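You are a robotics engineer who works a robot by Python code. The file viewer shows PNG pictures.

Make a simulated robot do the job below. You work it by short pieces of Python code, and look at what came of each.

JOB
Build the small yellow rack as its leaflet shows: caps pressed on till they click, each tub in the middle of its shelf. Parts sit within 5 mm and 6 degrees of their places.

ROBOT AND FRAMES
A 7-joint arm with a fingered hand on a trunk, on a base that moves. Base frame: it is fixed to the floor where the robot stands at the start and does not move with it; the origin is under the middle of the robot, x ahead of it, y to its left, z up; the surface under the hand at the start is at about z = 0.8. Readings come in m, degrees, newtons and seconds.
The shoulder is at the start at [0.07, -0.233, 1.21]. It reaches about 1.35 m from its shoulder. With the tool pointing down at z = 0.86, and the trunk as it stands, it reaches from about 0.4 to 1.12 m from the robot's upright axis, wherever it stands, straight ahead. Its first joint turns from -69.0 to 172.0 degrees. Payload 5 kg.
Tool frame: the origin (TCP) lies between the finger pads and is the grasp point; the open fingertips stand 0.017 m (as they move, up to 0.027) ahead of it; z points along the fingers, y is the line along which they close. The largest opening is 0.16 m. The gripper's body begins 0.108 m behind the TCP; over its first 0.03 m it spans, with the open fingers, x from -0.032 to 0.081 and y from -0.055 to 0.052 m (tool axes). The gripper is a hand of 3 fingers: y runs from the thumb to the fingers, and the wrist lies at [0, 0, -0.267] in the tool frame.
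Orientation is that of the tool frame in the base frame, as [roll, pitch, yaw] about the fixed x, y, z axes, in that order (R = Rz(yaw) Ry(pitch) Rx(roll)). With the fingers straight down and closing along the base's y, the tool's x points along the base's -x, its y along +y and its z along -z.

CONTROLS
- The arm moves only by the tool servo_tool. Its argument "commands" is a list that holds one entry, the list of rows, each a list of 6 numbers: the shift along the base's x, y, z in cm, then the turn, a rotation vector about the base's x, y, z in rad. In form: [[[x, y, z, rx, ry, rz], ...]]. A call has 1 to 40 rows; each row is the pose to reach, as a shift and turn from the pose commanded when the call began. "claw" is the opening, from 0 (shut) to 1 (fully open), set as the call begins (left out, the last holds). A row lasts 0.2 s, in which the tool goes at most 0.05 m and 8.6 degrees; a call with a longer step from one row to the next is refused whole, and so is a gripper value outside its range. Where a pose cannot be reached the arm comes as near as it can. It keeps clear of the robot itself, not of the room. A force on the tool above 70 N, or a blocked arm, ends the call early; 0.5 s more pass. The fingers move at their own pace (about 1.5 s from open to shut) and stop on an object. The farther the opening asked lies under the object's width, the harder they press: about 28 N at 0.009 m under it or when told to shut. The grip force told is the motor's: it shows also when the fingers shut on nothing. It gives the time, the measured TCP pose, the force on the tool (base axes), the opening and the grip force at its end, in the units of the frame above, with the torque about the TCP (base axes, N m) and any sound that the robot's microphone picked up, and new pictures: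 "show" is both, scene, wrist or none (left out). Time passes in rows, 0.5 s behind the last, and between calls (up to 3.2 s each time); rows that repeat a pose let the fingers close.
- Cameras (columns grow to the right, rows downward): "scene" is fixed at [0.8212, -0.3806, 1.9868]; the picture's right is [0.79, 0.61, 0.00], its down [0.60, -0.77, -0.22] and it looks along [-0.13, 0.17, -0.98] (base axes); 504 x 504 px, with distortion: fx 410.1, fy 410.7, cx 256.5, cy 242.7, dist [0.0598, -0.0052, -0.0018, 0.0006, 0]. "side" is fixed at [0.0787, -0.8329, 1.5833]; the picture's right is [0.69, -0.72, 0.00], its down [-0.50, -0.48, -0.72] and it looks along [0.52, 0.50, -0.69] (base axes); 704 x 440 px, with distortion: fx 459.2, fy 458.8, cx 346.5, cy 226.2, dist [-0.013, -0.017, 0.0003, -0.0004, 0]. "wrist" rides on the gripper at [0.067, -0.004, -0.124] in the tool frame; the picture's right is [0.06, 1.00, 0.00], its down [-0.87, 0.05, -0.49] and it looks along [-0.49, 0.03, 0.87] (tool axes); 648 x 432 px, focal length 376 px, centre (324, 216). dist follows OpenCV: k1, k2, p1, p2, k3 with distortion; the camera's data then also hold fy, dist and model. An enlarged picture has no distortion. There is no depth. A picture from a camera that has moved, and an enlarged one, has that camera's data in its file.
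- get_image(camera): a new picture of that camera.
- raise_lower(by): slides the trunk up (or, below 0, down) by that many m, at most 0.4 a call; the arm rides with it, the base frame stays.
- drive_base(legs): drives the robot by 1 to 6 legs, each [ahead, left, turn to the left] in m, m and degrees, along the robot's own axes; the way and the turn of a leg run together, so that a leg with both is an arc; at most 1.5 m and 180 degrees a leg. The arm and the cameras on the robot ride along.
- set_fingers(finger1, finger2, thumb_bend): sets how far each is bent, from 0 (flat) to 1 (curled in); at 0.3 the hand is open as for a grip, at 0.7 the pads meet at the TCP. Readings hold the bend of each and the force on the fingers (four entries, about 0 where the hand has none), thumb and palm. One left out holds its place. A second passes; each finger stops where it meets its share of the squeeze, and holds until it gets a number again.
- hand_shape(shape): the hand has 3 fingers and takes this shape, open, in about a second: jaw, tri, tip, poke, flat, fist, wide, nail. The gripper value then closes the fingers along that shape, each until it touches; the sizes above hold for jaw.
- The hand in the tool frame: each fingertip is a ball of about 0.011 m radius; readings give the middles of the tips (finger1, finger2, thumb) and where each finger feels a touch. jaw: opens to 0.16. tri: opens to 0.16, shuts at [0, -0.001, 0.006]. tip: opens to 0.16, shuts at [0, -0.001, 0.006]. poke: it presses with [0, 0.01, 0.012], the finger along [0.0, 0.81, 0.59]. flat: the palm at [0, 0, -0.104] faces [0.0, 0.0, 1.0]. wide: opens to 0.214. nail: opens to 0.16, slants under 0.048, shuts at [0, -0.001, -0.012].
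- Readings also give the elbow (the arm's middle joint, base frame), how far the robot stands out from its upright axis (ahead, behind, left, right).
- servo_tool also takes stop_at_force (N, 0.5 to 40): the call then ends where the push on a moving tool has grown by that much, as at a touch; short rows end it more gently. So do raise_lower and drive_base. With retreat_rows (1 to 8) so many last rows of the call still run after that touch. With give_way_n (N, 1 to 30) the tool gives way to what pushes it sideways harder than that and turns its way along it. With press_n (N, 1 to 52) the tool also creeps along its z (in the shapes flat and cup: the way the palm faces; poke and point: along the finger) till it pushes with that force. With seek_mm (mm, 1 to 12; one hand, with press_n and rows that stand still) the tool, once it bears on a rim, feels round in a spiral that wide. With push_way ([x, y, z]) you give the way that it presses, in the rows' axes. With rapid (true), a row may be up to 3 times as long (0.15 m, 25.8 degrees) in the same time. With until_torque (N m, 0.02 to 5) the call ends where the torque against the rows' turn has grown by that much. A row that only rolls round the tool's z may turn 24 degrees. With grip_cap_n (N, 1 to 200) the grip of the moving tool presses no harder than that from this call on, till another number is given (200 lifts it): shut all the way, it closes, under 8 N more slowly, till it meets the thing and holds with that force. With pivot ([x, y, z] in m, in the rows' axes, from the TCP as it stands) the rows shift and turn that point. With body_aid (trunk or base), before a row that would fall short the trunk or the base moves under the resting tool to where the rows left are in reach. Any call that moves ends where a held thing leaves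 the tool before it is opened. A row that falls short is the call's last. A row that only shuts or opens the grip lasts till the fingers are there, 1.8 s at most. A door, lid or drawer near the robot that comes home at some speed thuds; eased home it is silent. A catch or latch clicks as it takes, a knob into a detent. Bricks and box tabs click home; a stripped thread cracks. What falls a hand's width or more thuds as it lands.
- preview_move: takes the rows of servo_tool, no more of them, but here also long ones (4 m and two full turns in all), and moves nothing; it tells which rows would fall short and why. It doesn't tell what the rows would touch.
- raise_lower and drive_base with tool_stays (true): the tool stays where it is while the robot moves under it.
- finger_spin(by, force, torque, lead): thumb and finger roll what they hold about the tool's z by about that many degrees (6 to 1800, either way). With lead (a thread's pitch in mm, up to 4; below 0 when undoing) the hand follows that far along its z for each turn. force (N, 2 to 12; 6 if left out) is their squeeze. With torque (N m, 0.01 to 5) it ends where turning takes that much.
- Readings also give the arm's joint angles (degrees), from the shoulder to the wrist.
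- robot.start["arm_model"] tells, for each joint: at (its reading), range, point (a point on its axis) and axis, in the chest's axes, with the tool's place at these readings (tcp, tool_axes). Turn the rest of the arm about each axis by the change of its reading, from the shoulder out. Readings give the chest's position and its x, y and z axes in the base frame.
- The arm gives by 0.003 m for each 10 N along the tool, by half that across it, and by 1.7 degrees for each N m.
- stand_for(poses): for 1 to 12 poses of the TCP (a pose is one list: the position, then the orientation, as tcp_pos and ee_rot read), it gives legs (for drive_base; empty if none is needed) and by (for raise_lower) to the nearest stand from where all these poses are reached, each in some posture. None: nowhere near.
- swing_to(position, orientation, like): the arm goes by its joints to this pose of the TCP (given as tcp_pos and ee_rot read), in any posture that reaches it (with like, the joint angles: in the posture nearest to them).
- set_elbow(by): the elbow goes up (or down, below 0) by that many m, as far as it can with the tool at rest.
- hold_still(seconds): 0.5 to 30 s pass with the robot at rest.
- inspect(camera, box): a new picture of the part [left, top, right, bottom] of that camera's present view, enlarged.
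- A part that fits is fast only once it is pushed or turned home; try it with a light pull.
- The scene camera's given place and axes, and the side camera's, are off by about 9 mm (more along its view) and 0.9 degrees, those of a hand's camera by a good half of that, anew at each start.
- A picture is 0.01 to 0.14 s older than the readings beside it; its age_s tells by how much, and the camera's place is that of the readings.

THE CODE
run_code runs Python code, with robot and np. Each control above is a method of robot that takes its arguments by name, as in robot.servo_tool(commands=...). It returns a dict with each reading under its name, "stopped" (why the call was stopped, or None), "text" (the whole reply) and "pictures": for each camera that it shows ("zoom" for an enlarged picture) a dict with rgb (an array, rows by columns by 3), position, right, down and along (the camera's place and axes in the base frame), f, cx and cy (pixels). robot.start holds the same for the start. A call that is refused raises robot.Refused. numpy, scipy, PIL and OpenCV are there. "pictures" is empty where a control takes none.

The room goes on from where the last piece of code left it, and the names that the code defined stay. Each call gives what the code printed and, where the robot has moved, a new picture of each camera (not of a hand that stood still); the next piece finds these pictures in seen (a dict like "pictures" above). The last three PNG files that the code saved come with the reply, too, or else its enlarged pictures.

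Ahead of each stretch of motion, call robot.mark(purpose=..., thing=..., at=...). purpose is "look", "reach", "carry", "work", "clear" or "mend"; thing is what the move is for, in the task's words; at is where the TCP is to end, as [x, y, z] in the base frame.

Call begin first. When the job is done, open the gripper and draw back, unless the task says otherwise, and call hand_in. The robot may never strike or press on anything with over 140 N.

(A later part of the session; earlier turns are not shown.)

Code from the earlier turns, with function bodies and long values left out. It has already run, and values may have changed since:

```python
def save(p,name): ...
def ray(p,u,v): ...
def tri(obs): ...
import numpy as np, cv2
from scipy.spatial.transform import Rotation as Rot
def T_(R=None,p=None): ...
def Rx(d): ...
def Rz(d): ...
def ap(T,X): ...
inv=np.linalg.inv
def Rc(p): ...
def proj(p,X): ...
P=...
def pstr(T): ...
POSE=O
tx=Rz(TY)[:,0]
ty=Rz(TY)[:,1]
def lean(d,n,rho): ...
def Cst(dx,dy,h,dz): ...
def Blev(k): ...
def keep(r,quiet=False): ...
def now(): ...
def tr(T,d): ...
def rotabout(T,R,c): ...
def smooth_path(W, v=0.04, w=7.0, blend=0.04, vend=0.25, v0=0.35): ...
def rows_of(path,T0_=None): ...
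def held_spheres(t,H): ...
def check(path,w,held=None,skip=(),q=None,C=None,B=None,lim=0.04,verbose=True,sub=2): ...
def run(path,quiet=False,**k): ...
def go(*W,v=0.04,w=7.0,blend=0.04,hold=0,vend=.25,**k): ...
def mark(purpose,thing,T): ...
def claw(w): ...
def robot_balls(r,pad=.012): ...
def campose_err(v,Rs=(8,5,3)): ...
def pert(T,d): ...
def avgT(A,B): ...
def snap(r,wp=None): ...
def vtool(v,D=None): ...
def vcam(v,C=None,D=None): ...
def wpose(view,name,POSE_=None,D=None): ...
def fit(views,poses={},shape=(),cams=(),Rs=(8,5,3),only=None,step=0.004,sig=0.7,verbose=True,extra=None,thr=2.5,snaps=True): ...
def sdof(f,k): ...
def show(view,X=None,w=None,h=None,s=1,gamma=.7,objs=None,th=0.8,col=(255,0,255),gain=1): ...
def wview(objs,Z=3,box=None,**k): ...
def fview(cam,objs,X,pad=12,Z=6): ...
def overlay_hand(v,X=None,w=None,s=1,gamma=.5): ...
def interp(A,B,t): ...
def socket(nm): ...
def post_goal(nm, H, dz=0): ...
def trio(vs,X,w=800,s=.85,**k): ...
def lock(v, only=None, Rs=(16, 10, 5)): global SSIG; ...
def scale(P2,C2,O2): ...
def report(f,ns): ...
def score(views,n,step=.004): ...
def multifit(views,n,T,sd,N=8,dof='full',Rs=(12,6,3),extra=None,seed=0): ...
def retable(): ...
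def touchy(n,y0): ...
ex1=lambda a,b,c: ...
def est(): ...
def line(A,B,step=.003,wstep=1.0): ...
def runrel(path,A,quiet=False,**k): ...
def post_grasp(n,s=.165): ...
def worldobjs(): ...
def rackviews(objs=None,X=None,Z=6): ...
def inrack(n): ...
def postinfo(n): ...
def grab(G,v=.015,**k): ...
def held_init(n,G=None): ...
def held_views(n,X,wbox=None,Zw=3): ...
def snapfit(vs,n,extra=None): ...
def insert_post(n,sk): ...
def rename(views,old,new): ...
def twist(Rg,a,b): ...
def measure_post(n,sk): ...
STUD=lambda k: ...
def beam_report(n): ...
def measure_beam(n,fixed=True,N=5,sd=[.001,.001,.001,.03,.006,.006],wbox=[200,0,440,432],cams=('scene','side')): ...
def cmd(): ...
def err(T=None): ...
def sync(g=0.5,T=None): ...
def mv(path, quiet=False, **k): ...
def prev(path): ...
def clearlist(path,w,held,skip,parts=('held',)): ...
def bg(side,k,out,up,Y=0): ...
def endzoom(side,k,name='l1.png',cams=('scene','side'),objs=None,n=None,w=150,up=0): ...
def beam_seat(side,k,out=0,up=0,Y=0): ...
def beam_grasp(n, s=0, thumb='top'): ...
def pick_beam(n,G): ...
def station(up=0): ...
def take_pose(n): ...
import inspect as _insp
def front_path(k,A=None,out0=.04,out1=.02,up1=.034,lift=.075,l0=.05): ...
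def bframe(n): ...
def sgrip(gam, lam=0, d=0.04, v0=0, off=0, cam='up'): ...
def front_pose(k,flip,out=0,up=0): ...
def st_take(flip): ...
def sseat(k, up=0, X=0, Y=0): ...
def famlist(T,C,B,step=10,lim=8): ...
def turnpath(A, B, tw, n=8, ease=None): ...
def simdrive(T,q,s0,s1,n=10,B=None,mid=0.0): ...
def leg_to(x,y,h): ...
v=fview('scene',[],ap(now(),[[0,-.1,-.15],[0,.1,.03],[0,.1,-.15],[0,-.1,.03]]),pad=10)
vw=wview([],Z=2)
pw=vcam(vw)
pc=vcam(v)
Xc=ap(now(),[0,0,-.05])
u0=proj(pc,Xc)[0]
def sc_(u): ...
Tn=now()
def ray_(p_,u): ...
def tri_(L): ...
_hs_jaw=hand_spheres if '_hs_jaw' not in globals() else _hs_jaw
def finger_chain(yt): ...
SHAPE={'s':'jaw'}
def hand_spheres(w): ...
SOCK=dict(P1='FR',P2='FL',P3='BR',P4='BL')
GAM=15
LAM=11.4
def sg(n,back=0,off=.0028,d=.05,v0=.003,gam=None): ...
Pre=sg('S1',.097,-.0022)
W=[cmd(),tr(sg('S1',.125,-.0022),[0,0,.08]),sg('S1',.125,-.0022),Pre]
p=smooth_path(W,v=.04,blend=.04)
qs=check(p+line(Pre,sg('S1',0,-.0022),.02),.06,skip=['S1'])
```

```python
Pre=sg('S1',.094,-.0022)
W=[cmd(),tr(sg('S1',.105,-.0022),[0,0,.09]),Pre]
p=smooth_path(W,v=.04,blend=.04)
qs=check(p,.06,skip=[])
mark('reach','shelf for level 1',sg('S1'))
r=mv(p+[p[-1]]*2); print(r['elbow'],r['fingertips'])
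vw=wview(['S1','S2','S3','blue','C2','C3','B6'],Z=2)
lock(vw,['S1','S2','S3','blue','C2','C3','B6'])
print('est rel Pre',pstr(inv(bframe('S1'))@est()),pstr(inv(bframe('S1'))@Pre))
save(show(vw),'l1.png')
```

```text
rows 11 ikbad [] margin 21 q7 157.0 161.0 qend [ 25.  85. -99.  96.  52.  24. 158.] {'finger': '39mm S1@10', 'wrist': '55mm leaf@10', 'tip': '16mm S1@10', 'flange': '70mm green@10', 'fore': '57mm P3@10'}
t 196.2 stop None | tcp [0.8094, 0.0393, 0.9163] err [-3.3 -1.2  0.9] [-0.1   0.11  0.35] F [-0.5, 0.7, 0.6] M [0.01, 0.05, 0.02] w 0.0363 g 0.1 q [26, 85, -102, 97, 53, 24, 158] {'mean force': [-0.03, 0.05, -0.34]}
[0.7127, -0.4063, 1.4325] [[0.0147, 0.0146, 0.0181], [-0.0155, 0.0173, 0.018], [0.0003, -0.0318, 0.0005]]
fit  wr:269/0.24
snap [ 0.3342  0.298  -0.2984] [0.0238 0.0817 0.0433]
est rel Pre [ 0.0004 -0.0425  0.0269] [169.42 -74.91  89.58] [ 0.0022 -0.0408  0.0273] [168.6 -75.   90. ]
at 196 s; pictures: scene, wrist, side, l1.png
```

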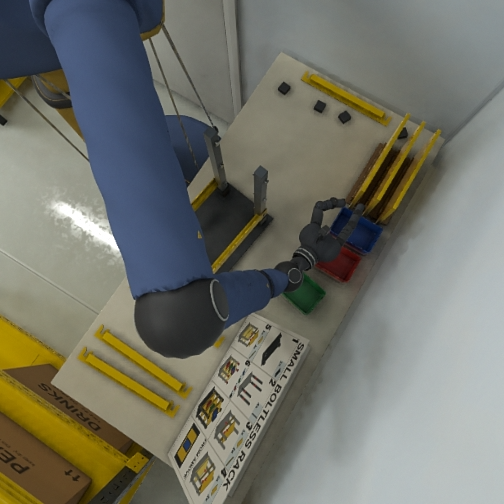

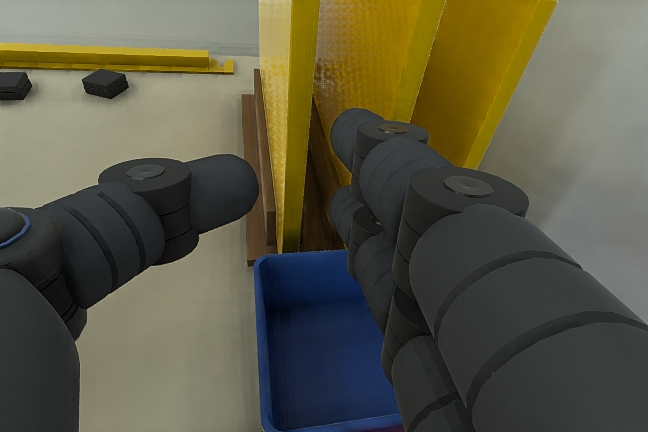

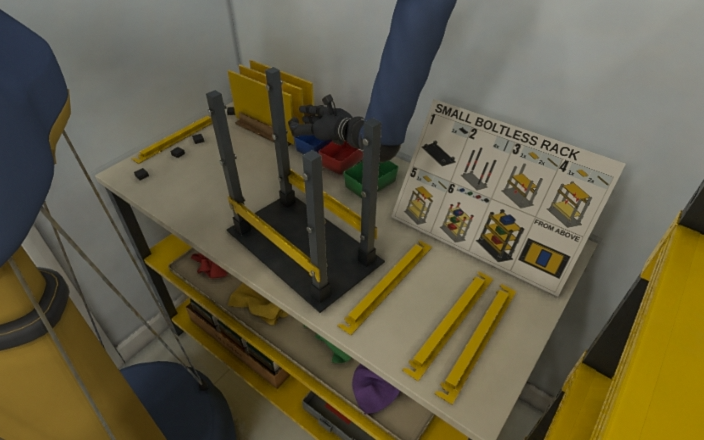

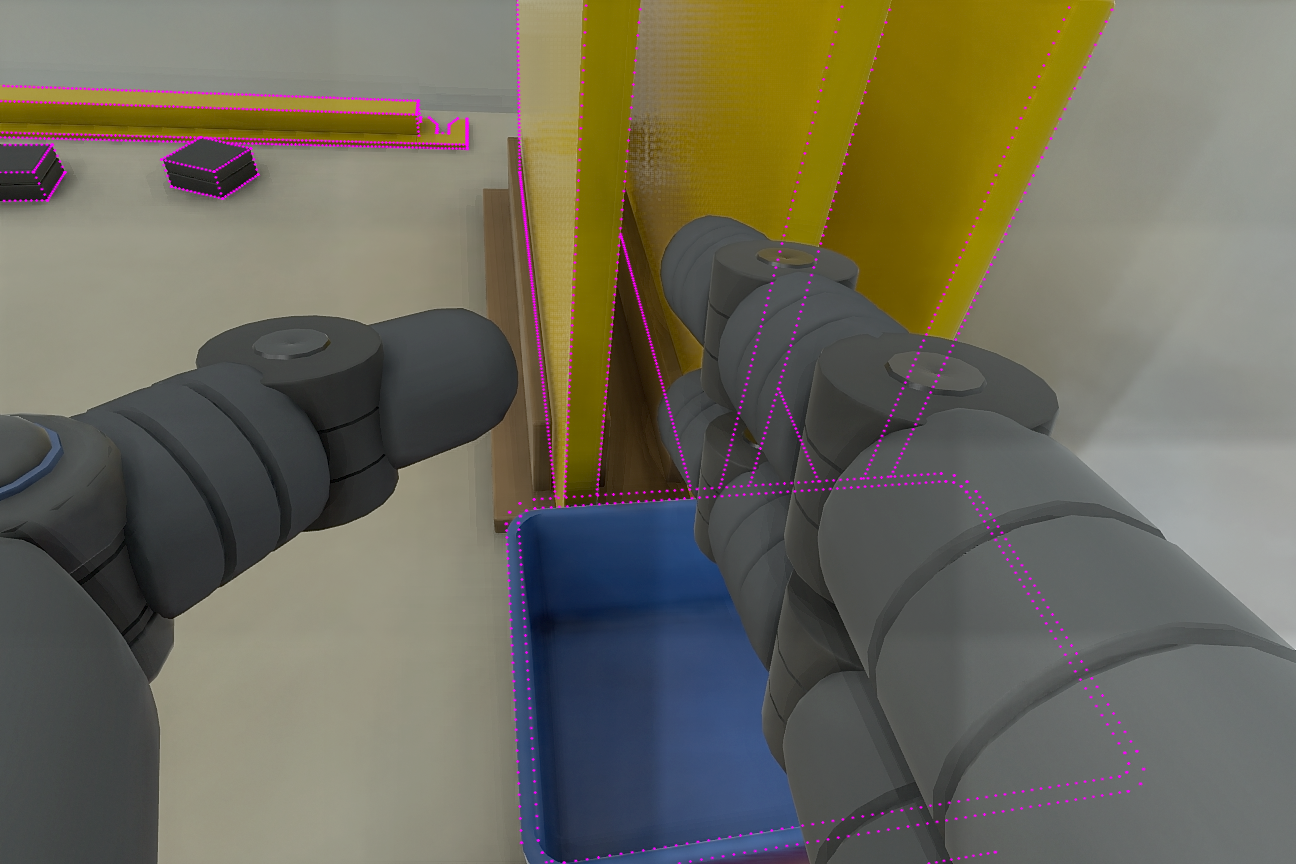

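```python
pw=vcam(vw); Fb=bframe('S1')
o,d=ray_(pw,(536,490)); Xb=o+d*(.8085-o[2])/d[2]; print('rail foot',ap(inv(Fb),Xb)*1000)
o,d=ray_(pw,(532,425)); t=((Xb-o)@Fb[:3,1])/(d@Fb[:3,1]); Xt=o+d*t; print('rail top',ap(inv(Fb),Xt)*1000,Xt[2])
o,d=ray_(pw,(550,490)); Xb2=o+d*(.8085-o[2])/d[2]; print('rail foot inner',ap(inv(Fb),Xb2)*1000)
o,d=ray_(pw,(495,520)); Xb2=o+d*(.8085-o[2])/d[2]; print('base corner',ap(inv(Fb),Xb2)*1000)
Gi=sg('S1',0,-.0015)
print('lowest finger',ap(Gi,[-.015,.016,.018])[2]-.011)
```

```text
rail foot [-10.6656  27.4902 -79.6036]
rail top [-11.9185  27.4902 -49.5424] 0.8385667395526994
rail foot inner [ -6.096   27.1115 -79.5824]
base corner [-24.2691  16.0746 -79.6689]
lowest finger 0.8617139057991221
at 196 s; pictures: none, as the robot has not moved
```

```python
W=[cmd(),sg('S1',.012,-.0015,v0=.001),sg('S1',0,.0025,v0=.001)]
p=smooth_path(W,v=.015,blend=.01,vend=.2)
print(len(p))
r=mv(p+[p[-1]]*2); print(r['fingertips'],r['finger forces'])
vw=wview(['S1','S2','S3','C2','C3','B6'],Z=2)
lock(vw,['S2','S3','C2','C3','B6'])
print('est rel',pstr(inv(bframe('S1'))@est()),pstr(inv(bframe('S1'))@cmd()))
save(show(vw),'l1.png')
```

```text
9
t 198.5 stop None | tcp [0.7962, 0.131, 0.8898] err [-1.7  0.8  0.7] [-0.2   0.1   0.25] F [0.9, -0.7, -0.2] M [-0.04, -0.01, 0.03] w 0.0364 g 0.0 q [31, 80, -101, 98, 47, 18, 154] {'mean force': [-0.25, -0.18, 0.3]}
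[[0.0147, 0.0146, 0.0181], [-0.0155, 0.0173, 0.018], [0.0003, -0.0318, 0.0005]] [0.1, 0.0, 0.1, 0.0, 0.0, 0.1]
fit  wr:133/0.17
snap [-0.5268 -0.1408  0.7501] [-0.0338 -0.0271  0.0457]
est rel [-0.0041  0.05    0.0021] [168.95 -74.83  89.95] [-0.0025  0.05    0.001 ] [168.6 -75.   90. ]
at 199 s; pictures: scene, wrist, side, l1.png
```

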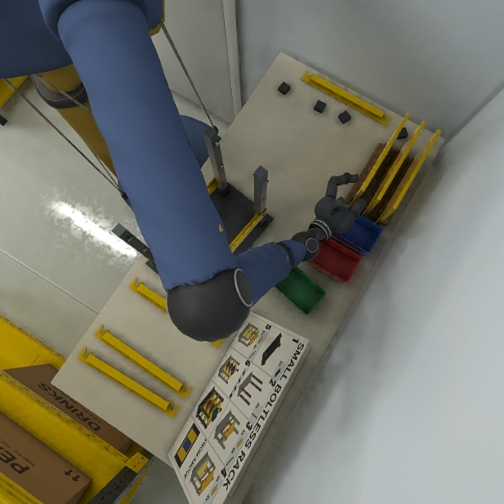

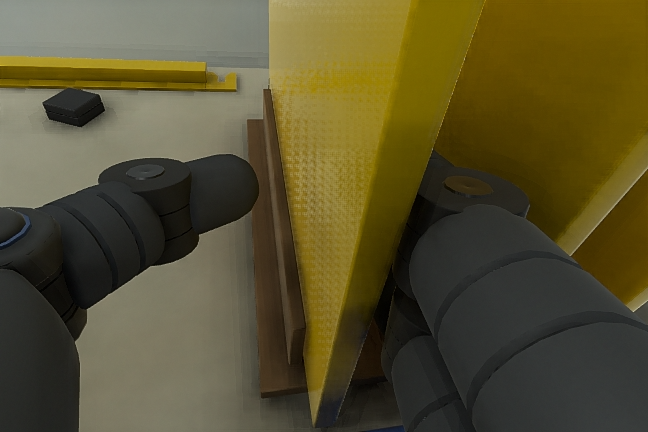

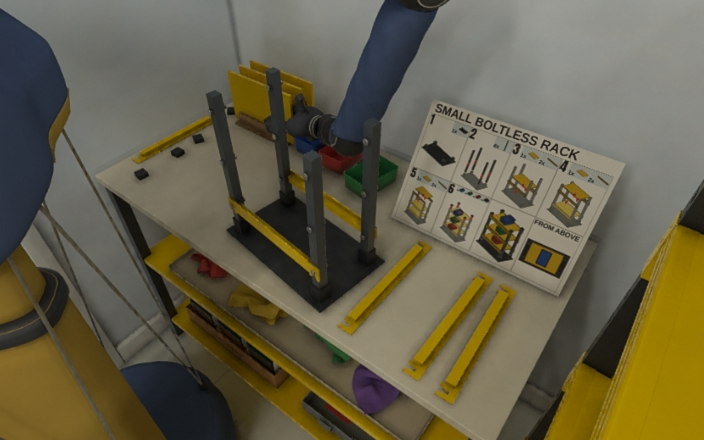

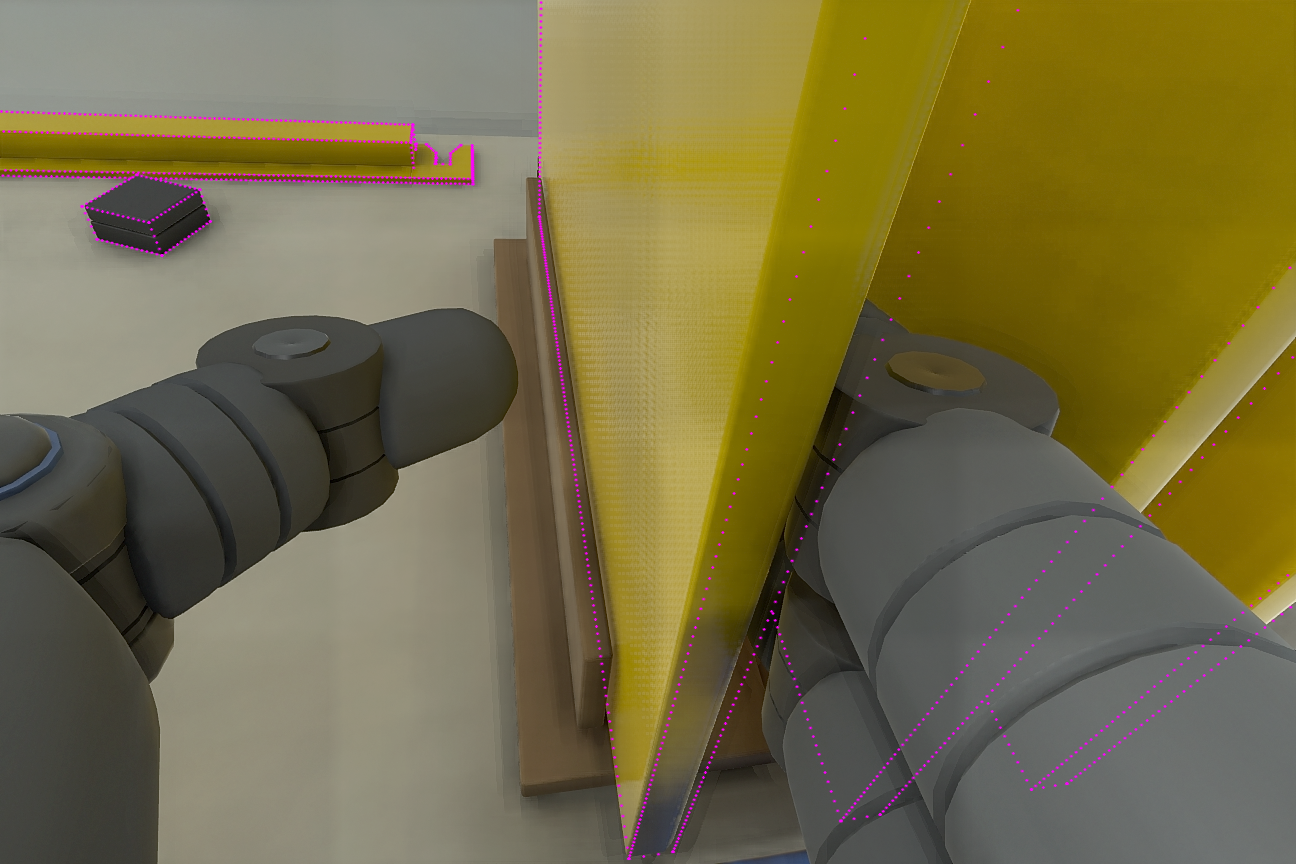

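```python
r=keep(robot.set_fingers(thumb_bend=.80))
print(r['bend'],r['fingertips'],r['finger forces'],r.get('touch'))
vw=wview(['S1','S2','S3','C2','C3','B6'],Z=2)
lock(vw,['S2','S3','C2','C3','B6'])
save(show(vw),'l1.png')
```

```text
t 199.8 stop None | tcp [0.7943, 0.1314, 0.8914] [171.2, -75.0, 94.6] F [-2.0, 1.1, 0.1] M [0.0, 0.17, 0.28] w 0.022 g 18.3 q [31.0, 79.6, -101.0, 97.4, 46.6, 18.9, 154.3] {'mean force': [-1.35, 0.19, 0.23], 'touch': [[0.0156, 0.024, -0.0513], [-0.0145, 0.0197, -0.0211], [0.0003, 0.0064, -0.0017]]}
[0.58, 0.58, 0.73] [[0.0154, 0.0241, 0.0191], [-0.015, 0.0241, 0.0194], [-0.0005, -0.0003, -0.0025]] [10.6, 6.2, 0.1, 0.1, 18.7, 0.1] [[0.0156, 0.024, -0.0513], [-0.0145, 0.0197, -0.0211], [0.0003, 0.0064, -0.0017]]
fit  wr:139/0.19
snap [2.1341 0.9046 0.2943] [-0.2235  0.1633  0.4281]
at 200 s; pictures: scene, wrist, side, l1.png
```

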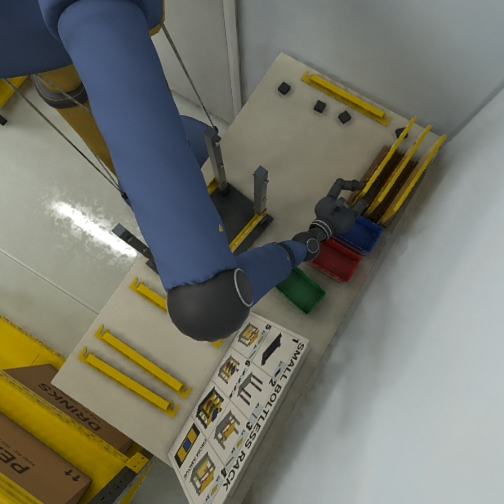

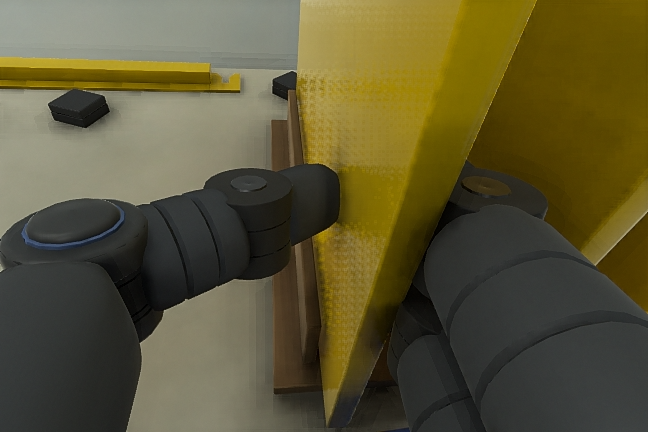

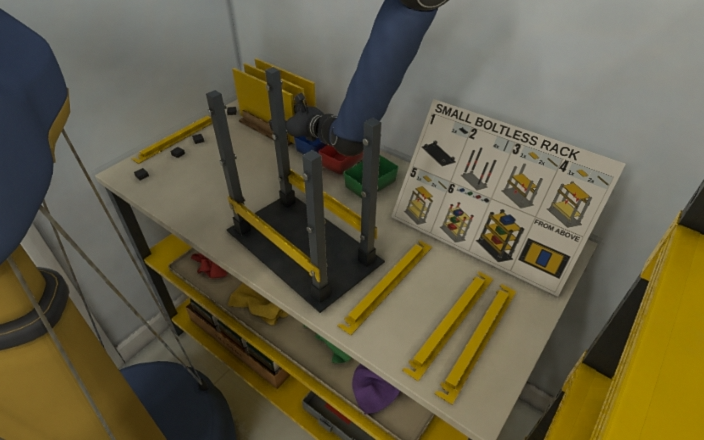

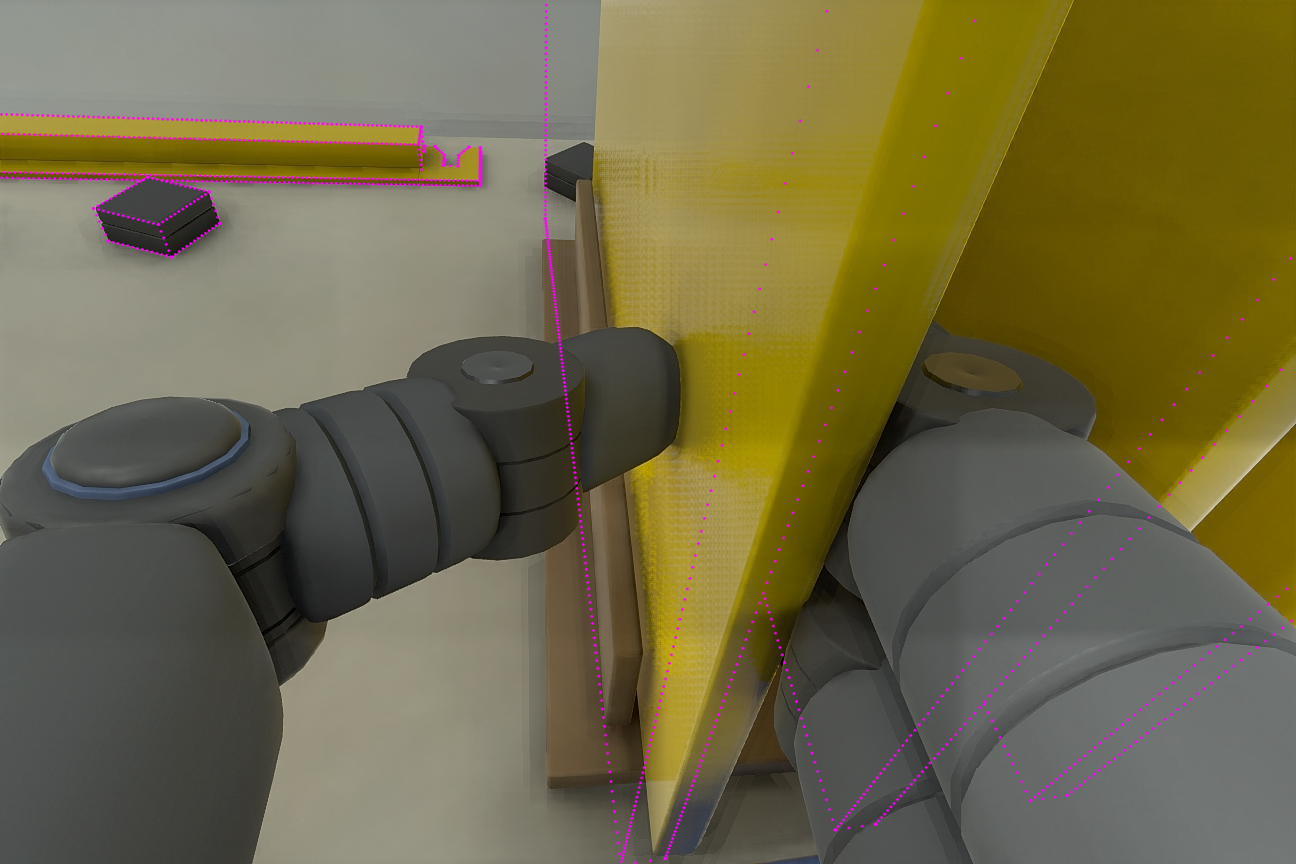

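```python
old={n:bframe(n).copy() for n in('S1','S2','S3')}
X=np.array([[.78,.06,.8],[.9,.36,.97],[.75,.36,.8],[.92,.06,.97]])
ob=['S1','S2','S3','blue','C4','P4']
vs=[vw,fview('scene',ob,X,pad=10),fview('side',ob,X,pad=10)]
Tm=rotabout(np.eye(4),Rz(-2.6),[.81,.08,.8]); Tm=tr(Tm,.005*tx)
for n in('S1','S2','S3'): POSE[n][1]=Tm@POSE[n][1]
fit(vs,{n:'full' for n in('S1','S2','S3')},only=['S1','S2','S3'],Rs=(20,12,8,5,3))
for n in old: print(n,pstr(inv(old[n])@bframe(n)))
print('board in hand',pstr(inv(est())@bframe('S1')))
a_=show(vs[1],X.mean(0),800,800,1.0,gamma=.6); b_=show(vs[2],X.mean(0),600,600,800/600,gamma=.6); c_=cv2.resize(show(vs[0]),(1200,800))[:,400:]
save(np.hstack([a_[:800,:800],b_[:800,:800],c_]),'l1.png')
```

```text
fit  wr:37/0.63 sc:309/0.60 si:155/0.56
S1 [ 0.0044 -0.0001  0.0004] [-0.05 -0.06 -3.24]
S2 [ 0.0035 -0.003  -0.    ] [ 0.11  0.15 -3.14]
S3 [ 0.0037 -0.0044 -0.0004] [ 0.12  0.23 -3.01]
board in hand [-0.0147  0.0174 -0.0452] [104.83  -7.33  90.59]
at 200 s; pictures: none, as the robot has not moved
```

View /workdir/runs/start0/l1.png

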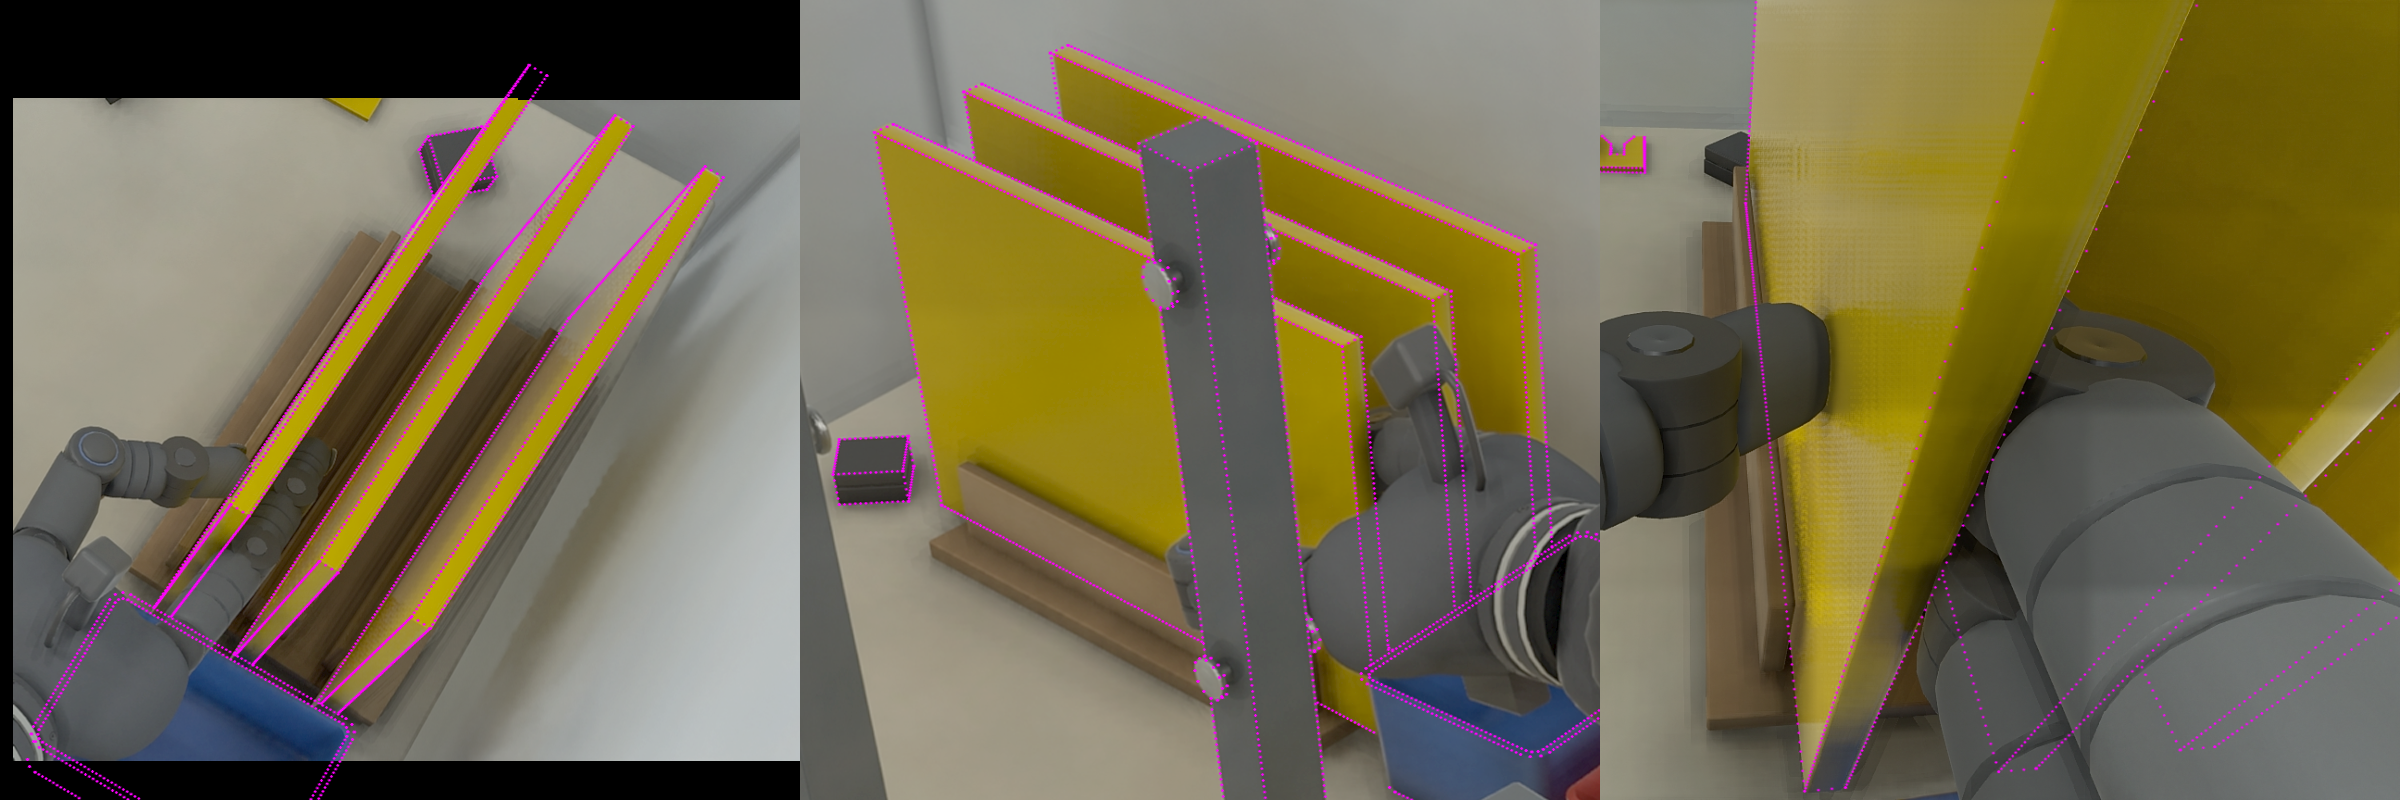

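```python
H=held_init('S1',est()); Hs0=H.copy()
def bf_of(T): 
    POSE['_tmp']=['shelf',T]; F=bframe('_tmp'); del POSE['_tmp']; return F
BF={n:inv(POSE[n][1])@bframe(n) for n in('S1','S2','S3')}   # board frame in the model's frame
sync(.5)
mark('carry','shelf for level 1',sseat(1)@inv(H@BF['S1']))
A=cmd(); p=smooth_path([A,tr(A,.002*ty+[0,0,.015])],v=.006,vend=.5,v0=.4)
r=mv(p+[p[-1]]*3); print(r['fingertips'],r['finger forces'],r.get('touch'))
def measure_shelf(n,X=None,cams=('scene','side'),Rs=(10,6,3),N=0,sd=[.002,.002,.002,.02,.01,.01],wr=True,w=(800,700)):
    Hh=POSE['h'+n][1]; pe=ap(now()@Hh,[[x,y,0] for x in(-.085,.085) for y in(-.135,.135)]); ob=[k for k in worldobjs() if k!=n]+['h'+n]
    vs=[fview(c,ob,pe,pad=8) for c in cams]
    if wr:
        vw=wview(ob,Z=2); lock(vw,[k for k in ob if k!='h'+n]); vs=[vw]+vs
    if N: multifit(vs,'h'+n,Hh,sd,N=N)
    fit(vs,{'h'+n:'full'},only=['h'+n],Rs=Rs)
    print('board in hand',pstr(POSE['h'+n][1]@BF[n]),' est-now',((est()[:3,3]-now()[:3,3])*1000).round(1))
    ims=[show(v,pe.mean(0),w_,w_,700/w_,gamma=.6)[:700,:700] for v,w_ in zip(vs[1:] if wr else vs,w)]
    if wr: ims.append(cv2.resize(show(vs[0]),(1050,700),interpolation=cv2.INTER_AREA)[:,250:])
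    save(np.hstack(ims),'l1.png'); return vs
vs=measure_shelf('S1')
```

```text
t 201.3 stop None | tcp [0.7967, 0.132, 0.9033] err [ 0.8 -0.8 -1.9] [-0.51  0.17  0.31] F [-1.4, 0.1, -2.8] M [-0.18, 0.17, 0.24] w 0.0228 g 18.7 q [32, 81, -100, 99, 45, 18, 154] {'mean force': [-1.95, 0.21, -2.74], 'touch': [[0.0157, 0.0242, -0.0506], [-0.0145, 0.0232, -0.046], [0.0002, 0.0089, -0.0037]]}
[[0.0145, 0.0263, 0.0203], [-0.0151, 0.0252, 0.02], [0.0001, 0.0001, -0.0038]] [10.8, 7.5, 0.0, 0.0, 19.5, 0.1] [[0.0157, 0.0242, -0.0506], [-0.0145, 0.0232, -0.046], [0.0002, 0.0089, -0.0037]]
fit  wr:167/0.16
snap [-1.978  -0.4412 -0.208 ] [ 0.2693 -0.1853 -0.37  ]
fit  wr:36/0.82 sc:38/1.22 si:38/0.84
board in hand [-0.0118  0.0191 -0.0434] [104.4   -8.34  89.93]  est-now [ 0.4 -1.2 -0.3]
at 201 s; pictures: scene, wrist, side
```

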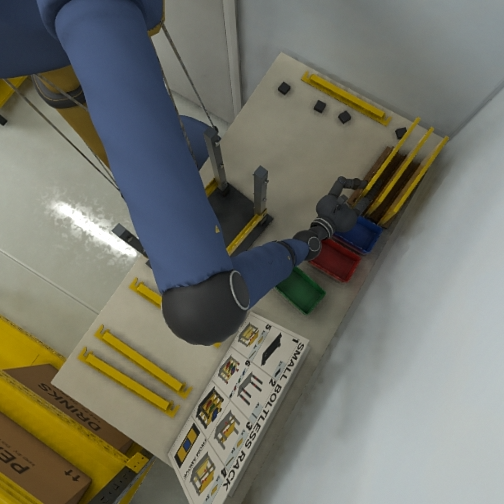

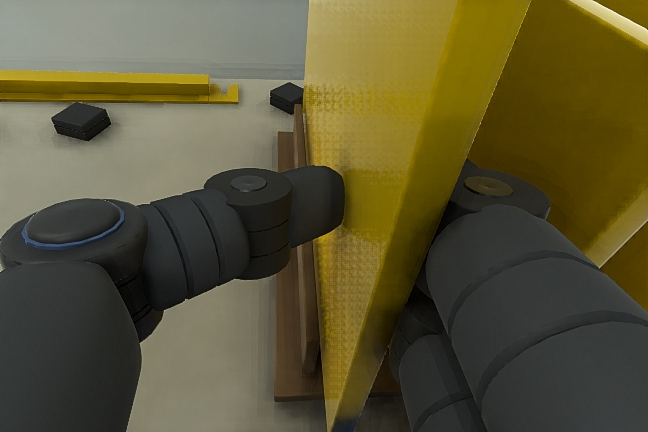

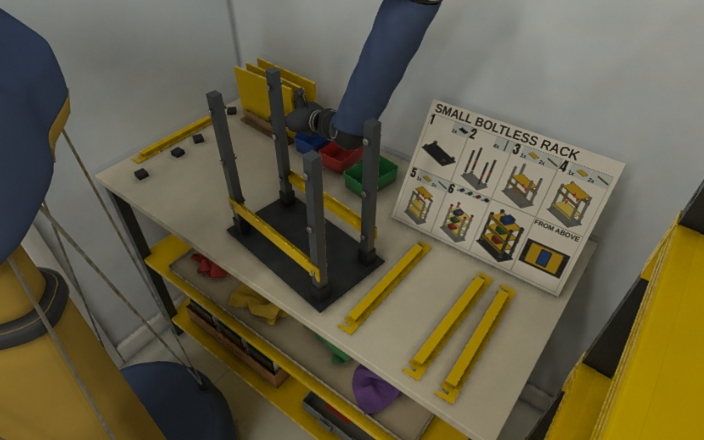

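```python
ob=['hS1','S2','S3','blue','C4','P4']
X=np.array([[.78,.06,.8],[.92,.38,.99],[.75,.38,.8],[.93,.06,.99]])
vs=[vs[0],fview('scene',ob,X,pad=14),fview('side',ob,X,pad=14)]
Tm=rotabout(np.eye(4),Rz(-1.3),[.81,.08,.8]); Tm=tr(Tm,.003*tx)
for n in('S2','S3'): POSE[n][1]=Tm@POSE[n][1]
POSE['hS1'][1]=Hs0.copy()
fit(vs,{n:'full' for n in('hS1','S2','S3')},only=['hS1','S2','S3'],Rs=(24,16,10,6,3))
for n in('S2','S3'): print(n,pstr(inv(old[n])@bframe(n)))
print('S1',pstr(inv(old['S1'])@est()@POSE['hS1'][1]@BF['S1'])); print('board in hand',pstr(POSE['hS1'][1]@BF['S1']))
a_=show(vs[1],X.mean(0),900,900,.75,gamma=.6); b_=show(vs[2],X.mean(0),600,600,675/600,gamma=.6); c_=cv2.resize(show(vs[0]),(1012,675))[:,400:]
save(np.hstack([a_[:675,:675],b_[:675,:675],c_]),'l1.png')
```

```text
fit  wr:40/0.44 sc:305/0.48 si:136/0.57
S2 [ 0.0049 -0.0037  0.0001] [ 0.02  0.27 -4.73]
S3 [ 0.0048 -0.007  -0.0003] [ 0.06  0.37 -4.7 ]
S1 [ 0.0062 -0.0011  0.0155] [-2.76  0.13 -4.78]
board in hand [-0.0132  0.018  -0.0472] [102.58  -5.99  91.19]
at 201 s; pictures: l1.png
```

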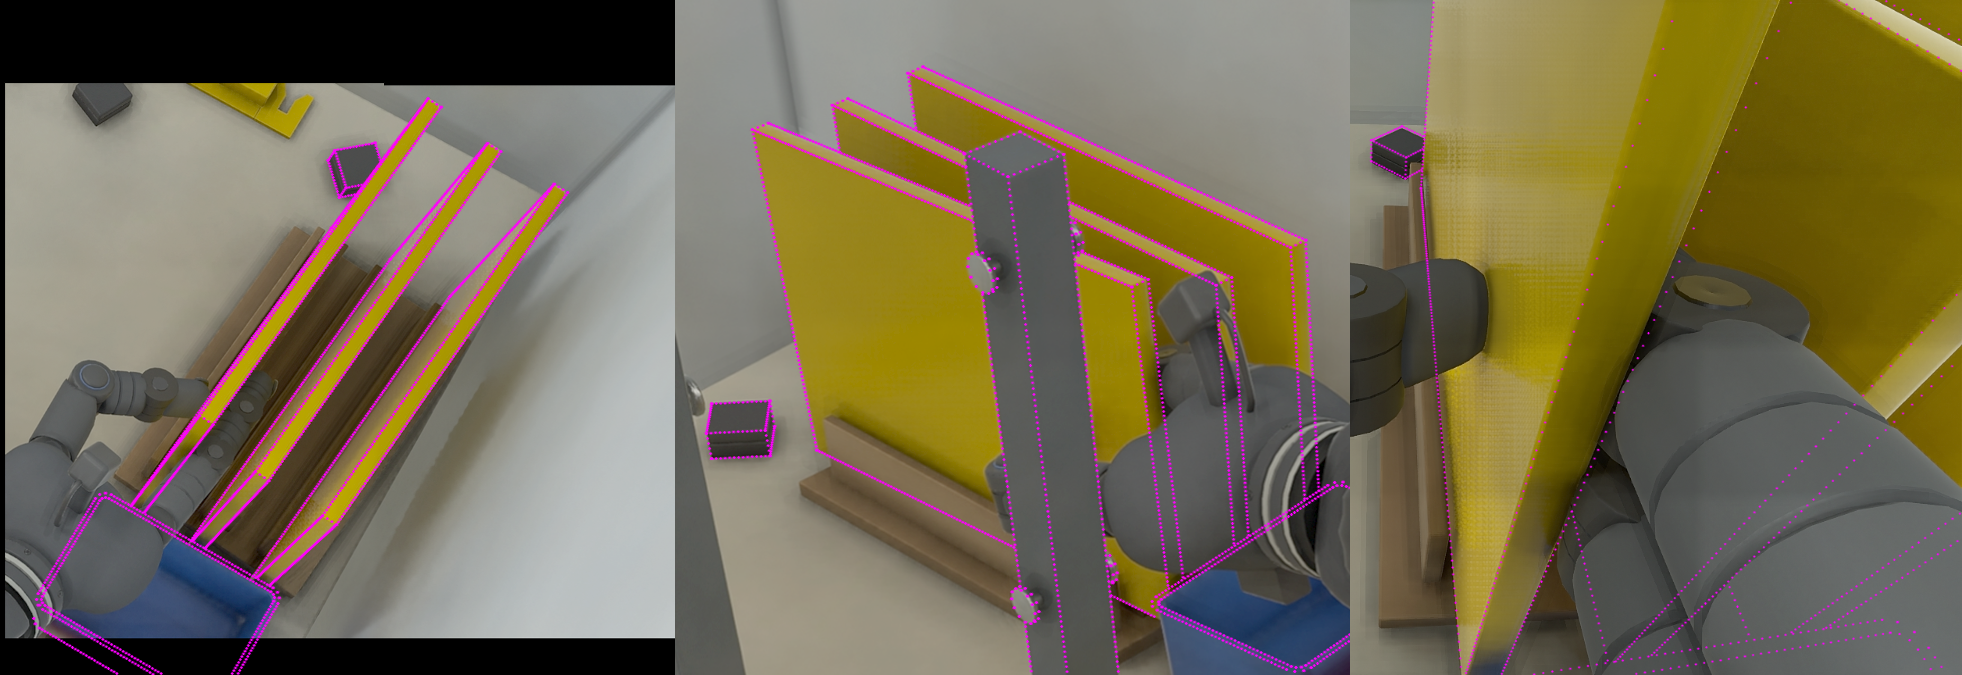

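```python
A=cmd(); A1=tr(rotabout(A,Rz(2.2),A[:3,3]),-.002*tx+[0,0,.006]); A2=tr(A1,[0,0,.052])
p=smooth_path([A,A1,A2],v=.012,w=1.2,blend=.006,vend=.4,v0=.4); print(len(p))
r=mv(p+[p[-1]]*2); print(r['fingertips'],r['finger forces'],r.get('touch'))
def measure_shelf(n,cams=('scene','side'),Rs=(24,16,10,6,3),N=0,sd=[.002,.002,.002,.02,.01,.01],wr=True,w=(900,800),others=(),lk=True):
    Hh=POSE['h'+n][1]; pe=ap(now()@Hh,[[x,y,0] for x in(-.085,.085) for y in(-.135,.135)]); ob=[k for k in worldobjs() if k!=n]+['h'+n]
    vs=[fview(c,ob,pe,pad=14) for c in cams]
    if wr:
        vw=wview(ob,Z=2)
        if lk: lock(vw,[k for k in ob if k!='h'+n and k not in others])
        vs=[vw]+vs
    if N: multifit(vs,'h'+n,Hh,sd,N=N)
    fit(vs,{k:'full' for k in ('h'+n,)+tuple(others)},only=['h'+n]+list(others),Rs=Rs)
    print('board in hand',pstr(POSE['h'+n][1]@BF[n]),' est-now',((est()[:3,3]-now()[:3,3])*1000).round(1))
    ims=[show(v,pe.mean(0),w_,w_,661/w_,gamma=.6)[:660,:660] for v,w_ in zip(vs[1:] if wr else vs,w)]
    if wr: ims.append(cv2.resize(show(vs[0]),(990,660),interpolation=cv2.INTER_AREA)[:,330:])
    save(np.hstack(ims),'l1.png'); return vs
vs=measure_shelf('S1',others=('S2','S3'))
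for n in('S2','S3'): print(n,pstr(inv(old[n])@bframe(n)))
```

```text
8
t 203.5 stop None | tcp [0.796, 0.1316, 0.9597] err [ 2.1 -1.  -3.5] [-0.17 -0.18 -0.55] F [0.4, 0.5, -2.1] M [-0.17, 0.02, 0.03] w 0.0242 g 17.7 q [33, 86, -98, 105, 41, 19, 153] {'mean force': [0.63, 0.16, -2.93], 'touch': [[0.0149, 0.0188, 0.0187], [-0.0148, 0.0254, -0.049], [-0.0001, 0.0107, -0.005]]}
[[0.0161, 0.0276, 0.02], [-0.0155, 0.0297, 0.0198], [0.0002, 0.0031, -0.0058]] [9.6, 8.1, 0.0, 0.0, 17.9, 0.0] [[0.0149, 0.0188, 0.0187], [-0.0148, 0.0254, -0.049], [-0.0001, 0.0107, -0.005]]
fit  wr:161/0.11
snap [-0.0214 -0.1887  1.128 ] [0.0484 0.1401 0.2091]
fit  wr:66/0.36 sc:277/0.45 si:107/0.54
board in hand [-0.0078  0.0192 -0.0522] [96.56 -4.23 89.25]  est-now [-0.4 -0.5  0.5]
S2 [ 0.0048 -0.005   0.0032] [ 0.11  0.24 -4.72]
S3 [ 0.0054 -0.0055 -0.0018] [ 0.24  0.33 -4.52]
at 204 s; pictures: scene, wrist, side, l1.png
```

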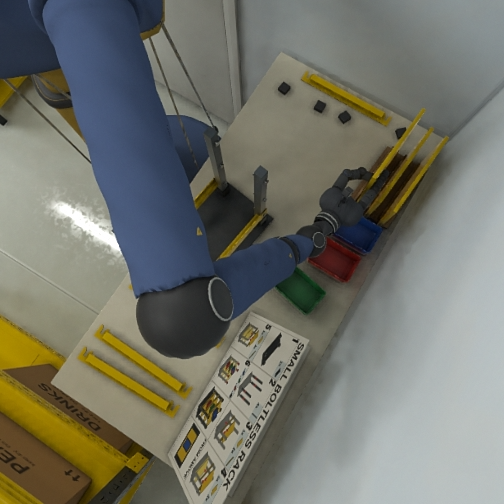

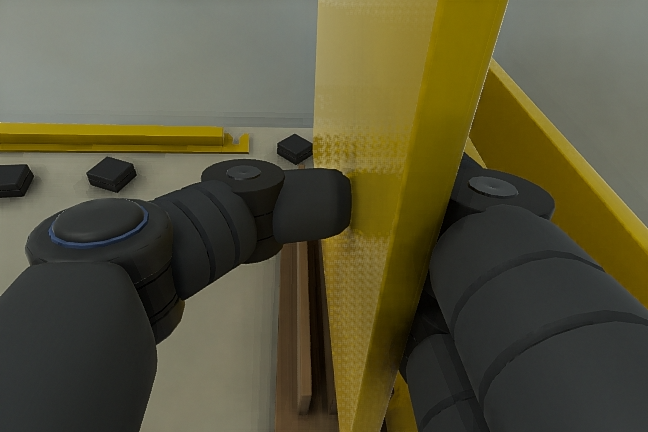

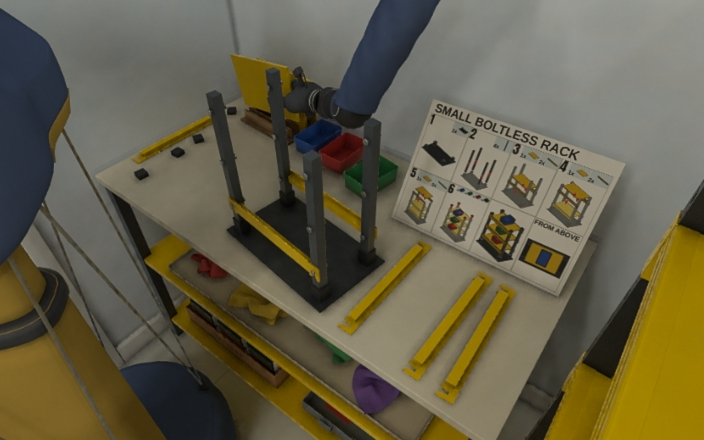

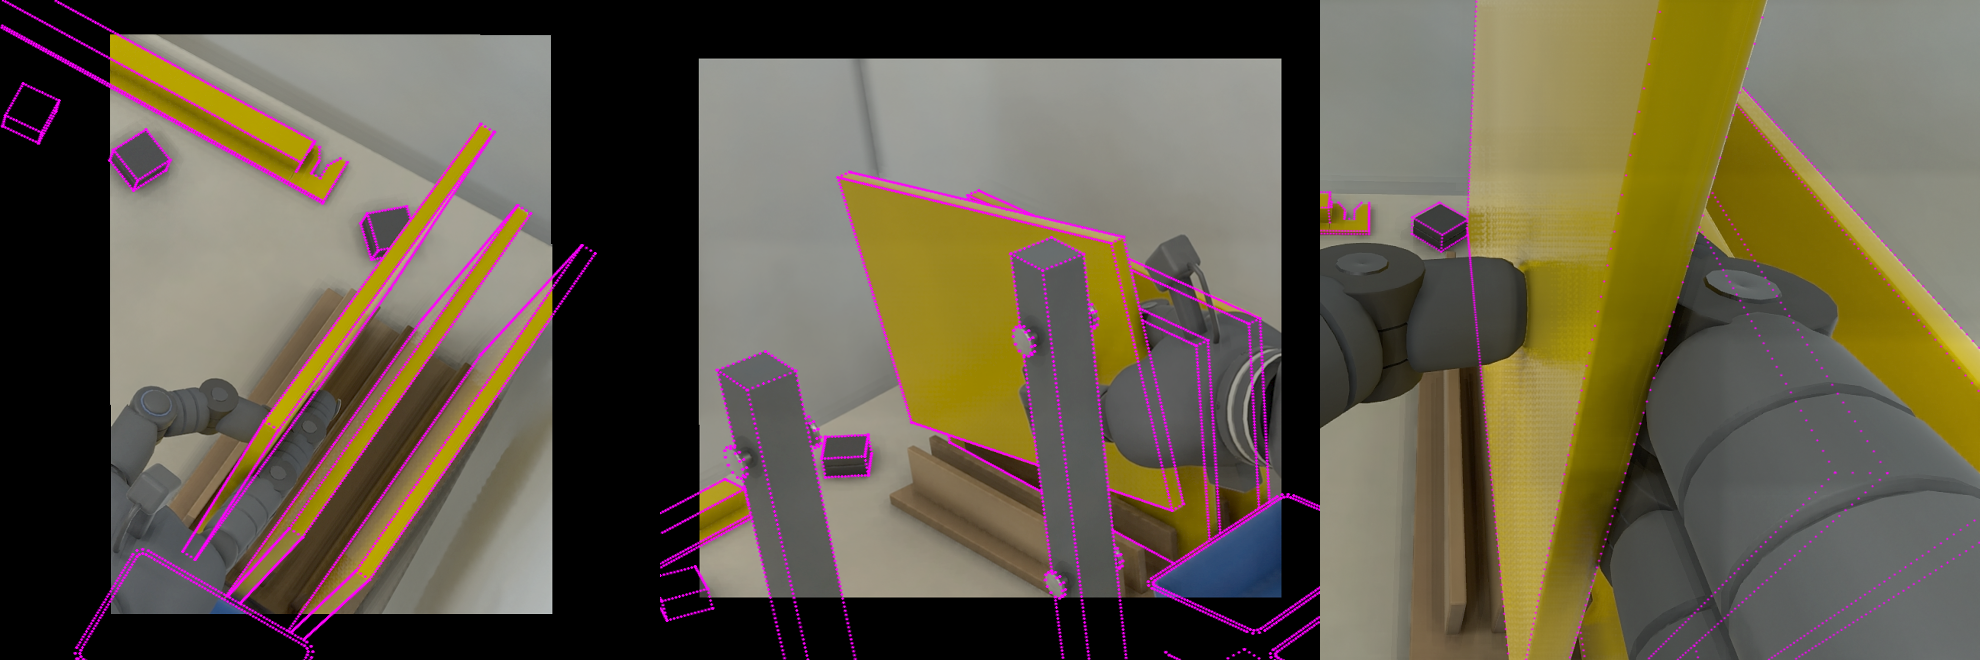

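```python
for n in('S2','S3'):
    F=bframe(n); POSE[n][1]=tr(POSE[n][1],[0,0,.8881-F[2,3]])
H=POSE['hS1'][1]; HB=H@BF['S1']
def spose(k,up=0,X=0,Y=0,pitch=0,HB_=None):
    # TCP pose for the held board on level k; pitch: far end lower, about the far lower edge
    S=sseat(k,up,X,Y); c=ap(S,[-P['st']/2,P['sL'],0]); R=Rot.from_rotvec(-POSE['base'][1][:3,0]*np.radians(pitch)).as_matrix()
    return rotabout(S,R,c)@inv(HB if HB_ is None else HB_)
print(pstr(spose(1)),pstr(spose(1,pitch=10)))
A=cmd()
Tover=spose(1,.31,0,0,10)
M0=tr(A,[-.02,0,.07]); 
Mflat=T_(Tover[:3,:3],[.71,.07,1.22])
W=[A,M0,interp(M0,Mflat,.5),Mflat,tr(Tover,[.07,.16,.0]),Tover]
p=smooth_path(W,v=.048,w=8.4,blend=.025,v0=.6)
qs=check(p,.02,held=('shelf',H),skip=['S1']); print(qs[::3].round())
clearlist(p,.02,('shelf',H),['S1'],parts=('held','tip','finger','cam','palm','flange','wrist'))
prev(p)
```

```text
[ 0.5384 -0.3169  0.8912] [ 85.77  -0.74 171.91] [ 0.5384 -0.3157  0.926 ] [ 95.71   0.39 171.88]
rows 22 ikbad [] margin 0 q7 62.0 152.0 qend [  51.  135. -147.  120.   66.   64.   69.] {'finger': '9mm P4@14', 'tip': '20mm P4@15', 'palm': '24mm P4@13', 'flange': '33mm P4@8', 'wrist': '36mm P4@7'}
[[  33.   89.  -96.  109.   38.   18.  152.]
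 [  32.   96.  -94.  119.   39.   15.  131.]
 [  29.  101.  -94.  125.   43.   14.  106.]
 [  27.  106.  -94.  130.   49.   15.   81.]
 [  24.  112.  -99.  133.   57.   22.   63.]
 [  22.  117. -117.  132.   71.   37.   62.]
 [  32.  120. -139.  125.   81.   51.   67.]
 [  51.  135. -147.  120.   66.   64.   69.]]
0:finger/S2 36  1:held/S2 51  2:held/S2 47  3:held/S2 44  4:wrist/P4s2 42  5:wrist/P4s2 39  6:wrist/P4 36  7:wrist/P4 35  8:flange/P4 33  9:flange/P4 34  10:palm/P4 35  11:palm/P4 38  12:palm/P4 27  13:finger/P4 22  14:finger/P4 8  15:finger/P4 17  16:wrist/P3 43  17:palm/P3 35  18:palm/P3 37  19:held/P4 46  20:held/P2 44  21:finger/P1 40
preview: every row is in reach
at 204 s; pictures: scene, wrist, side
```

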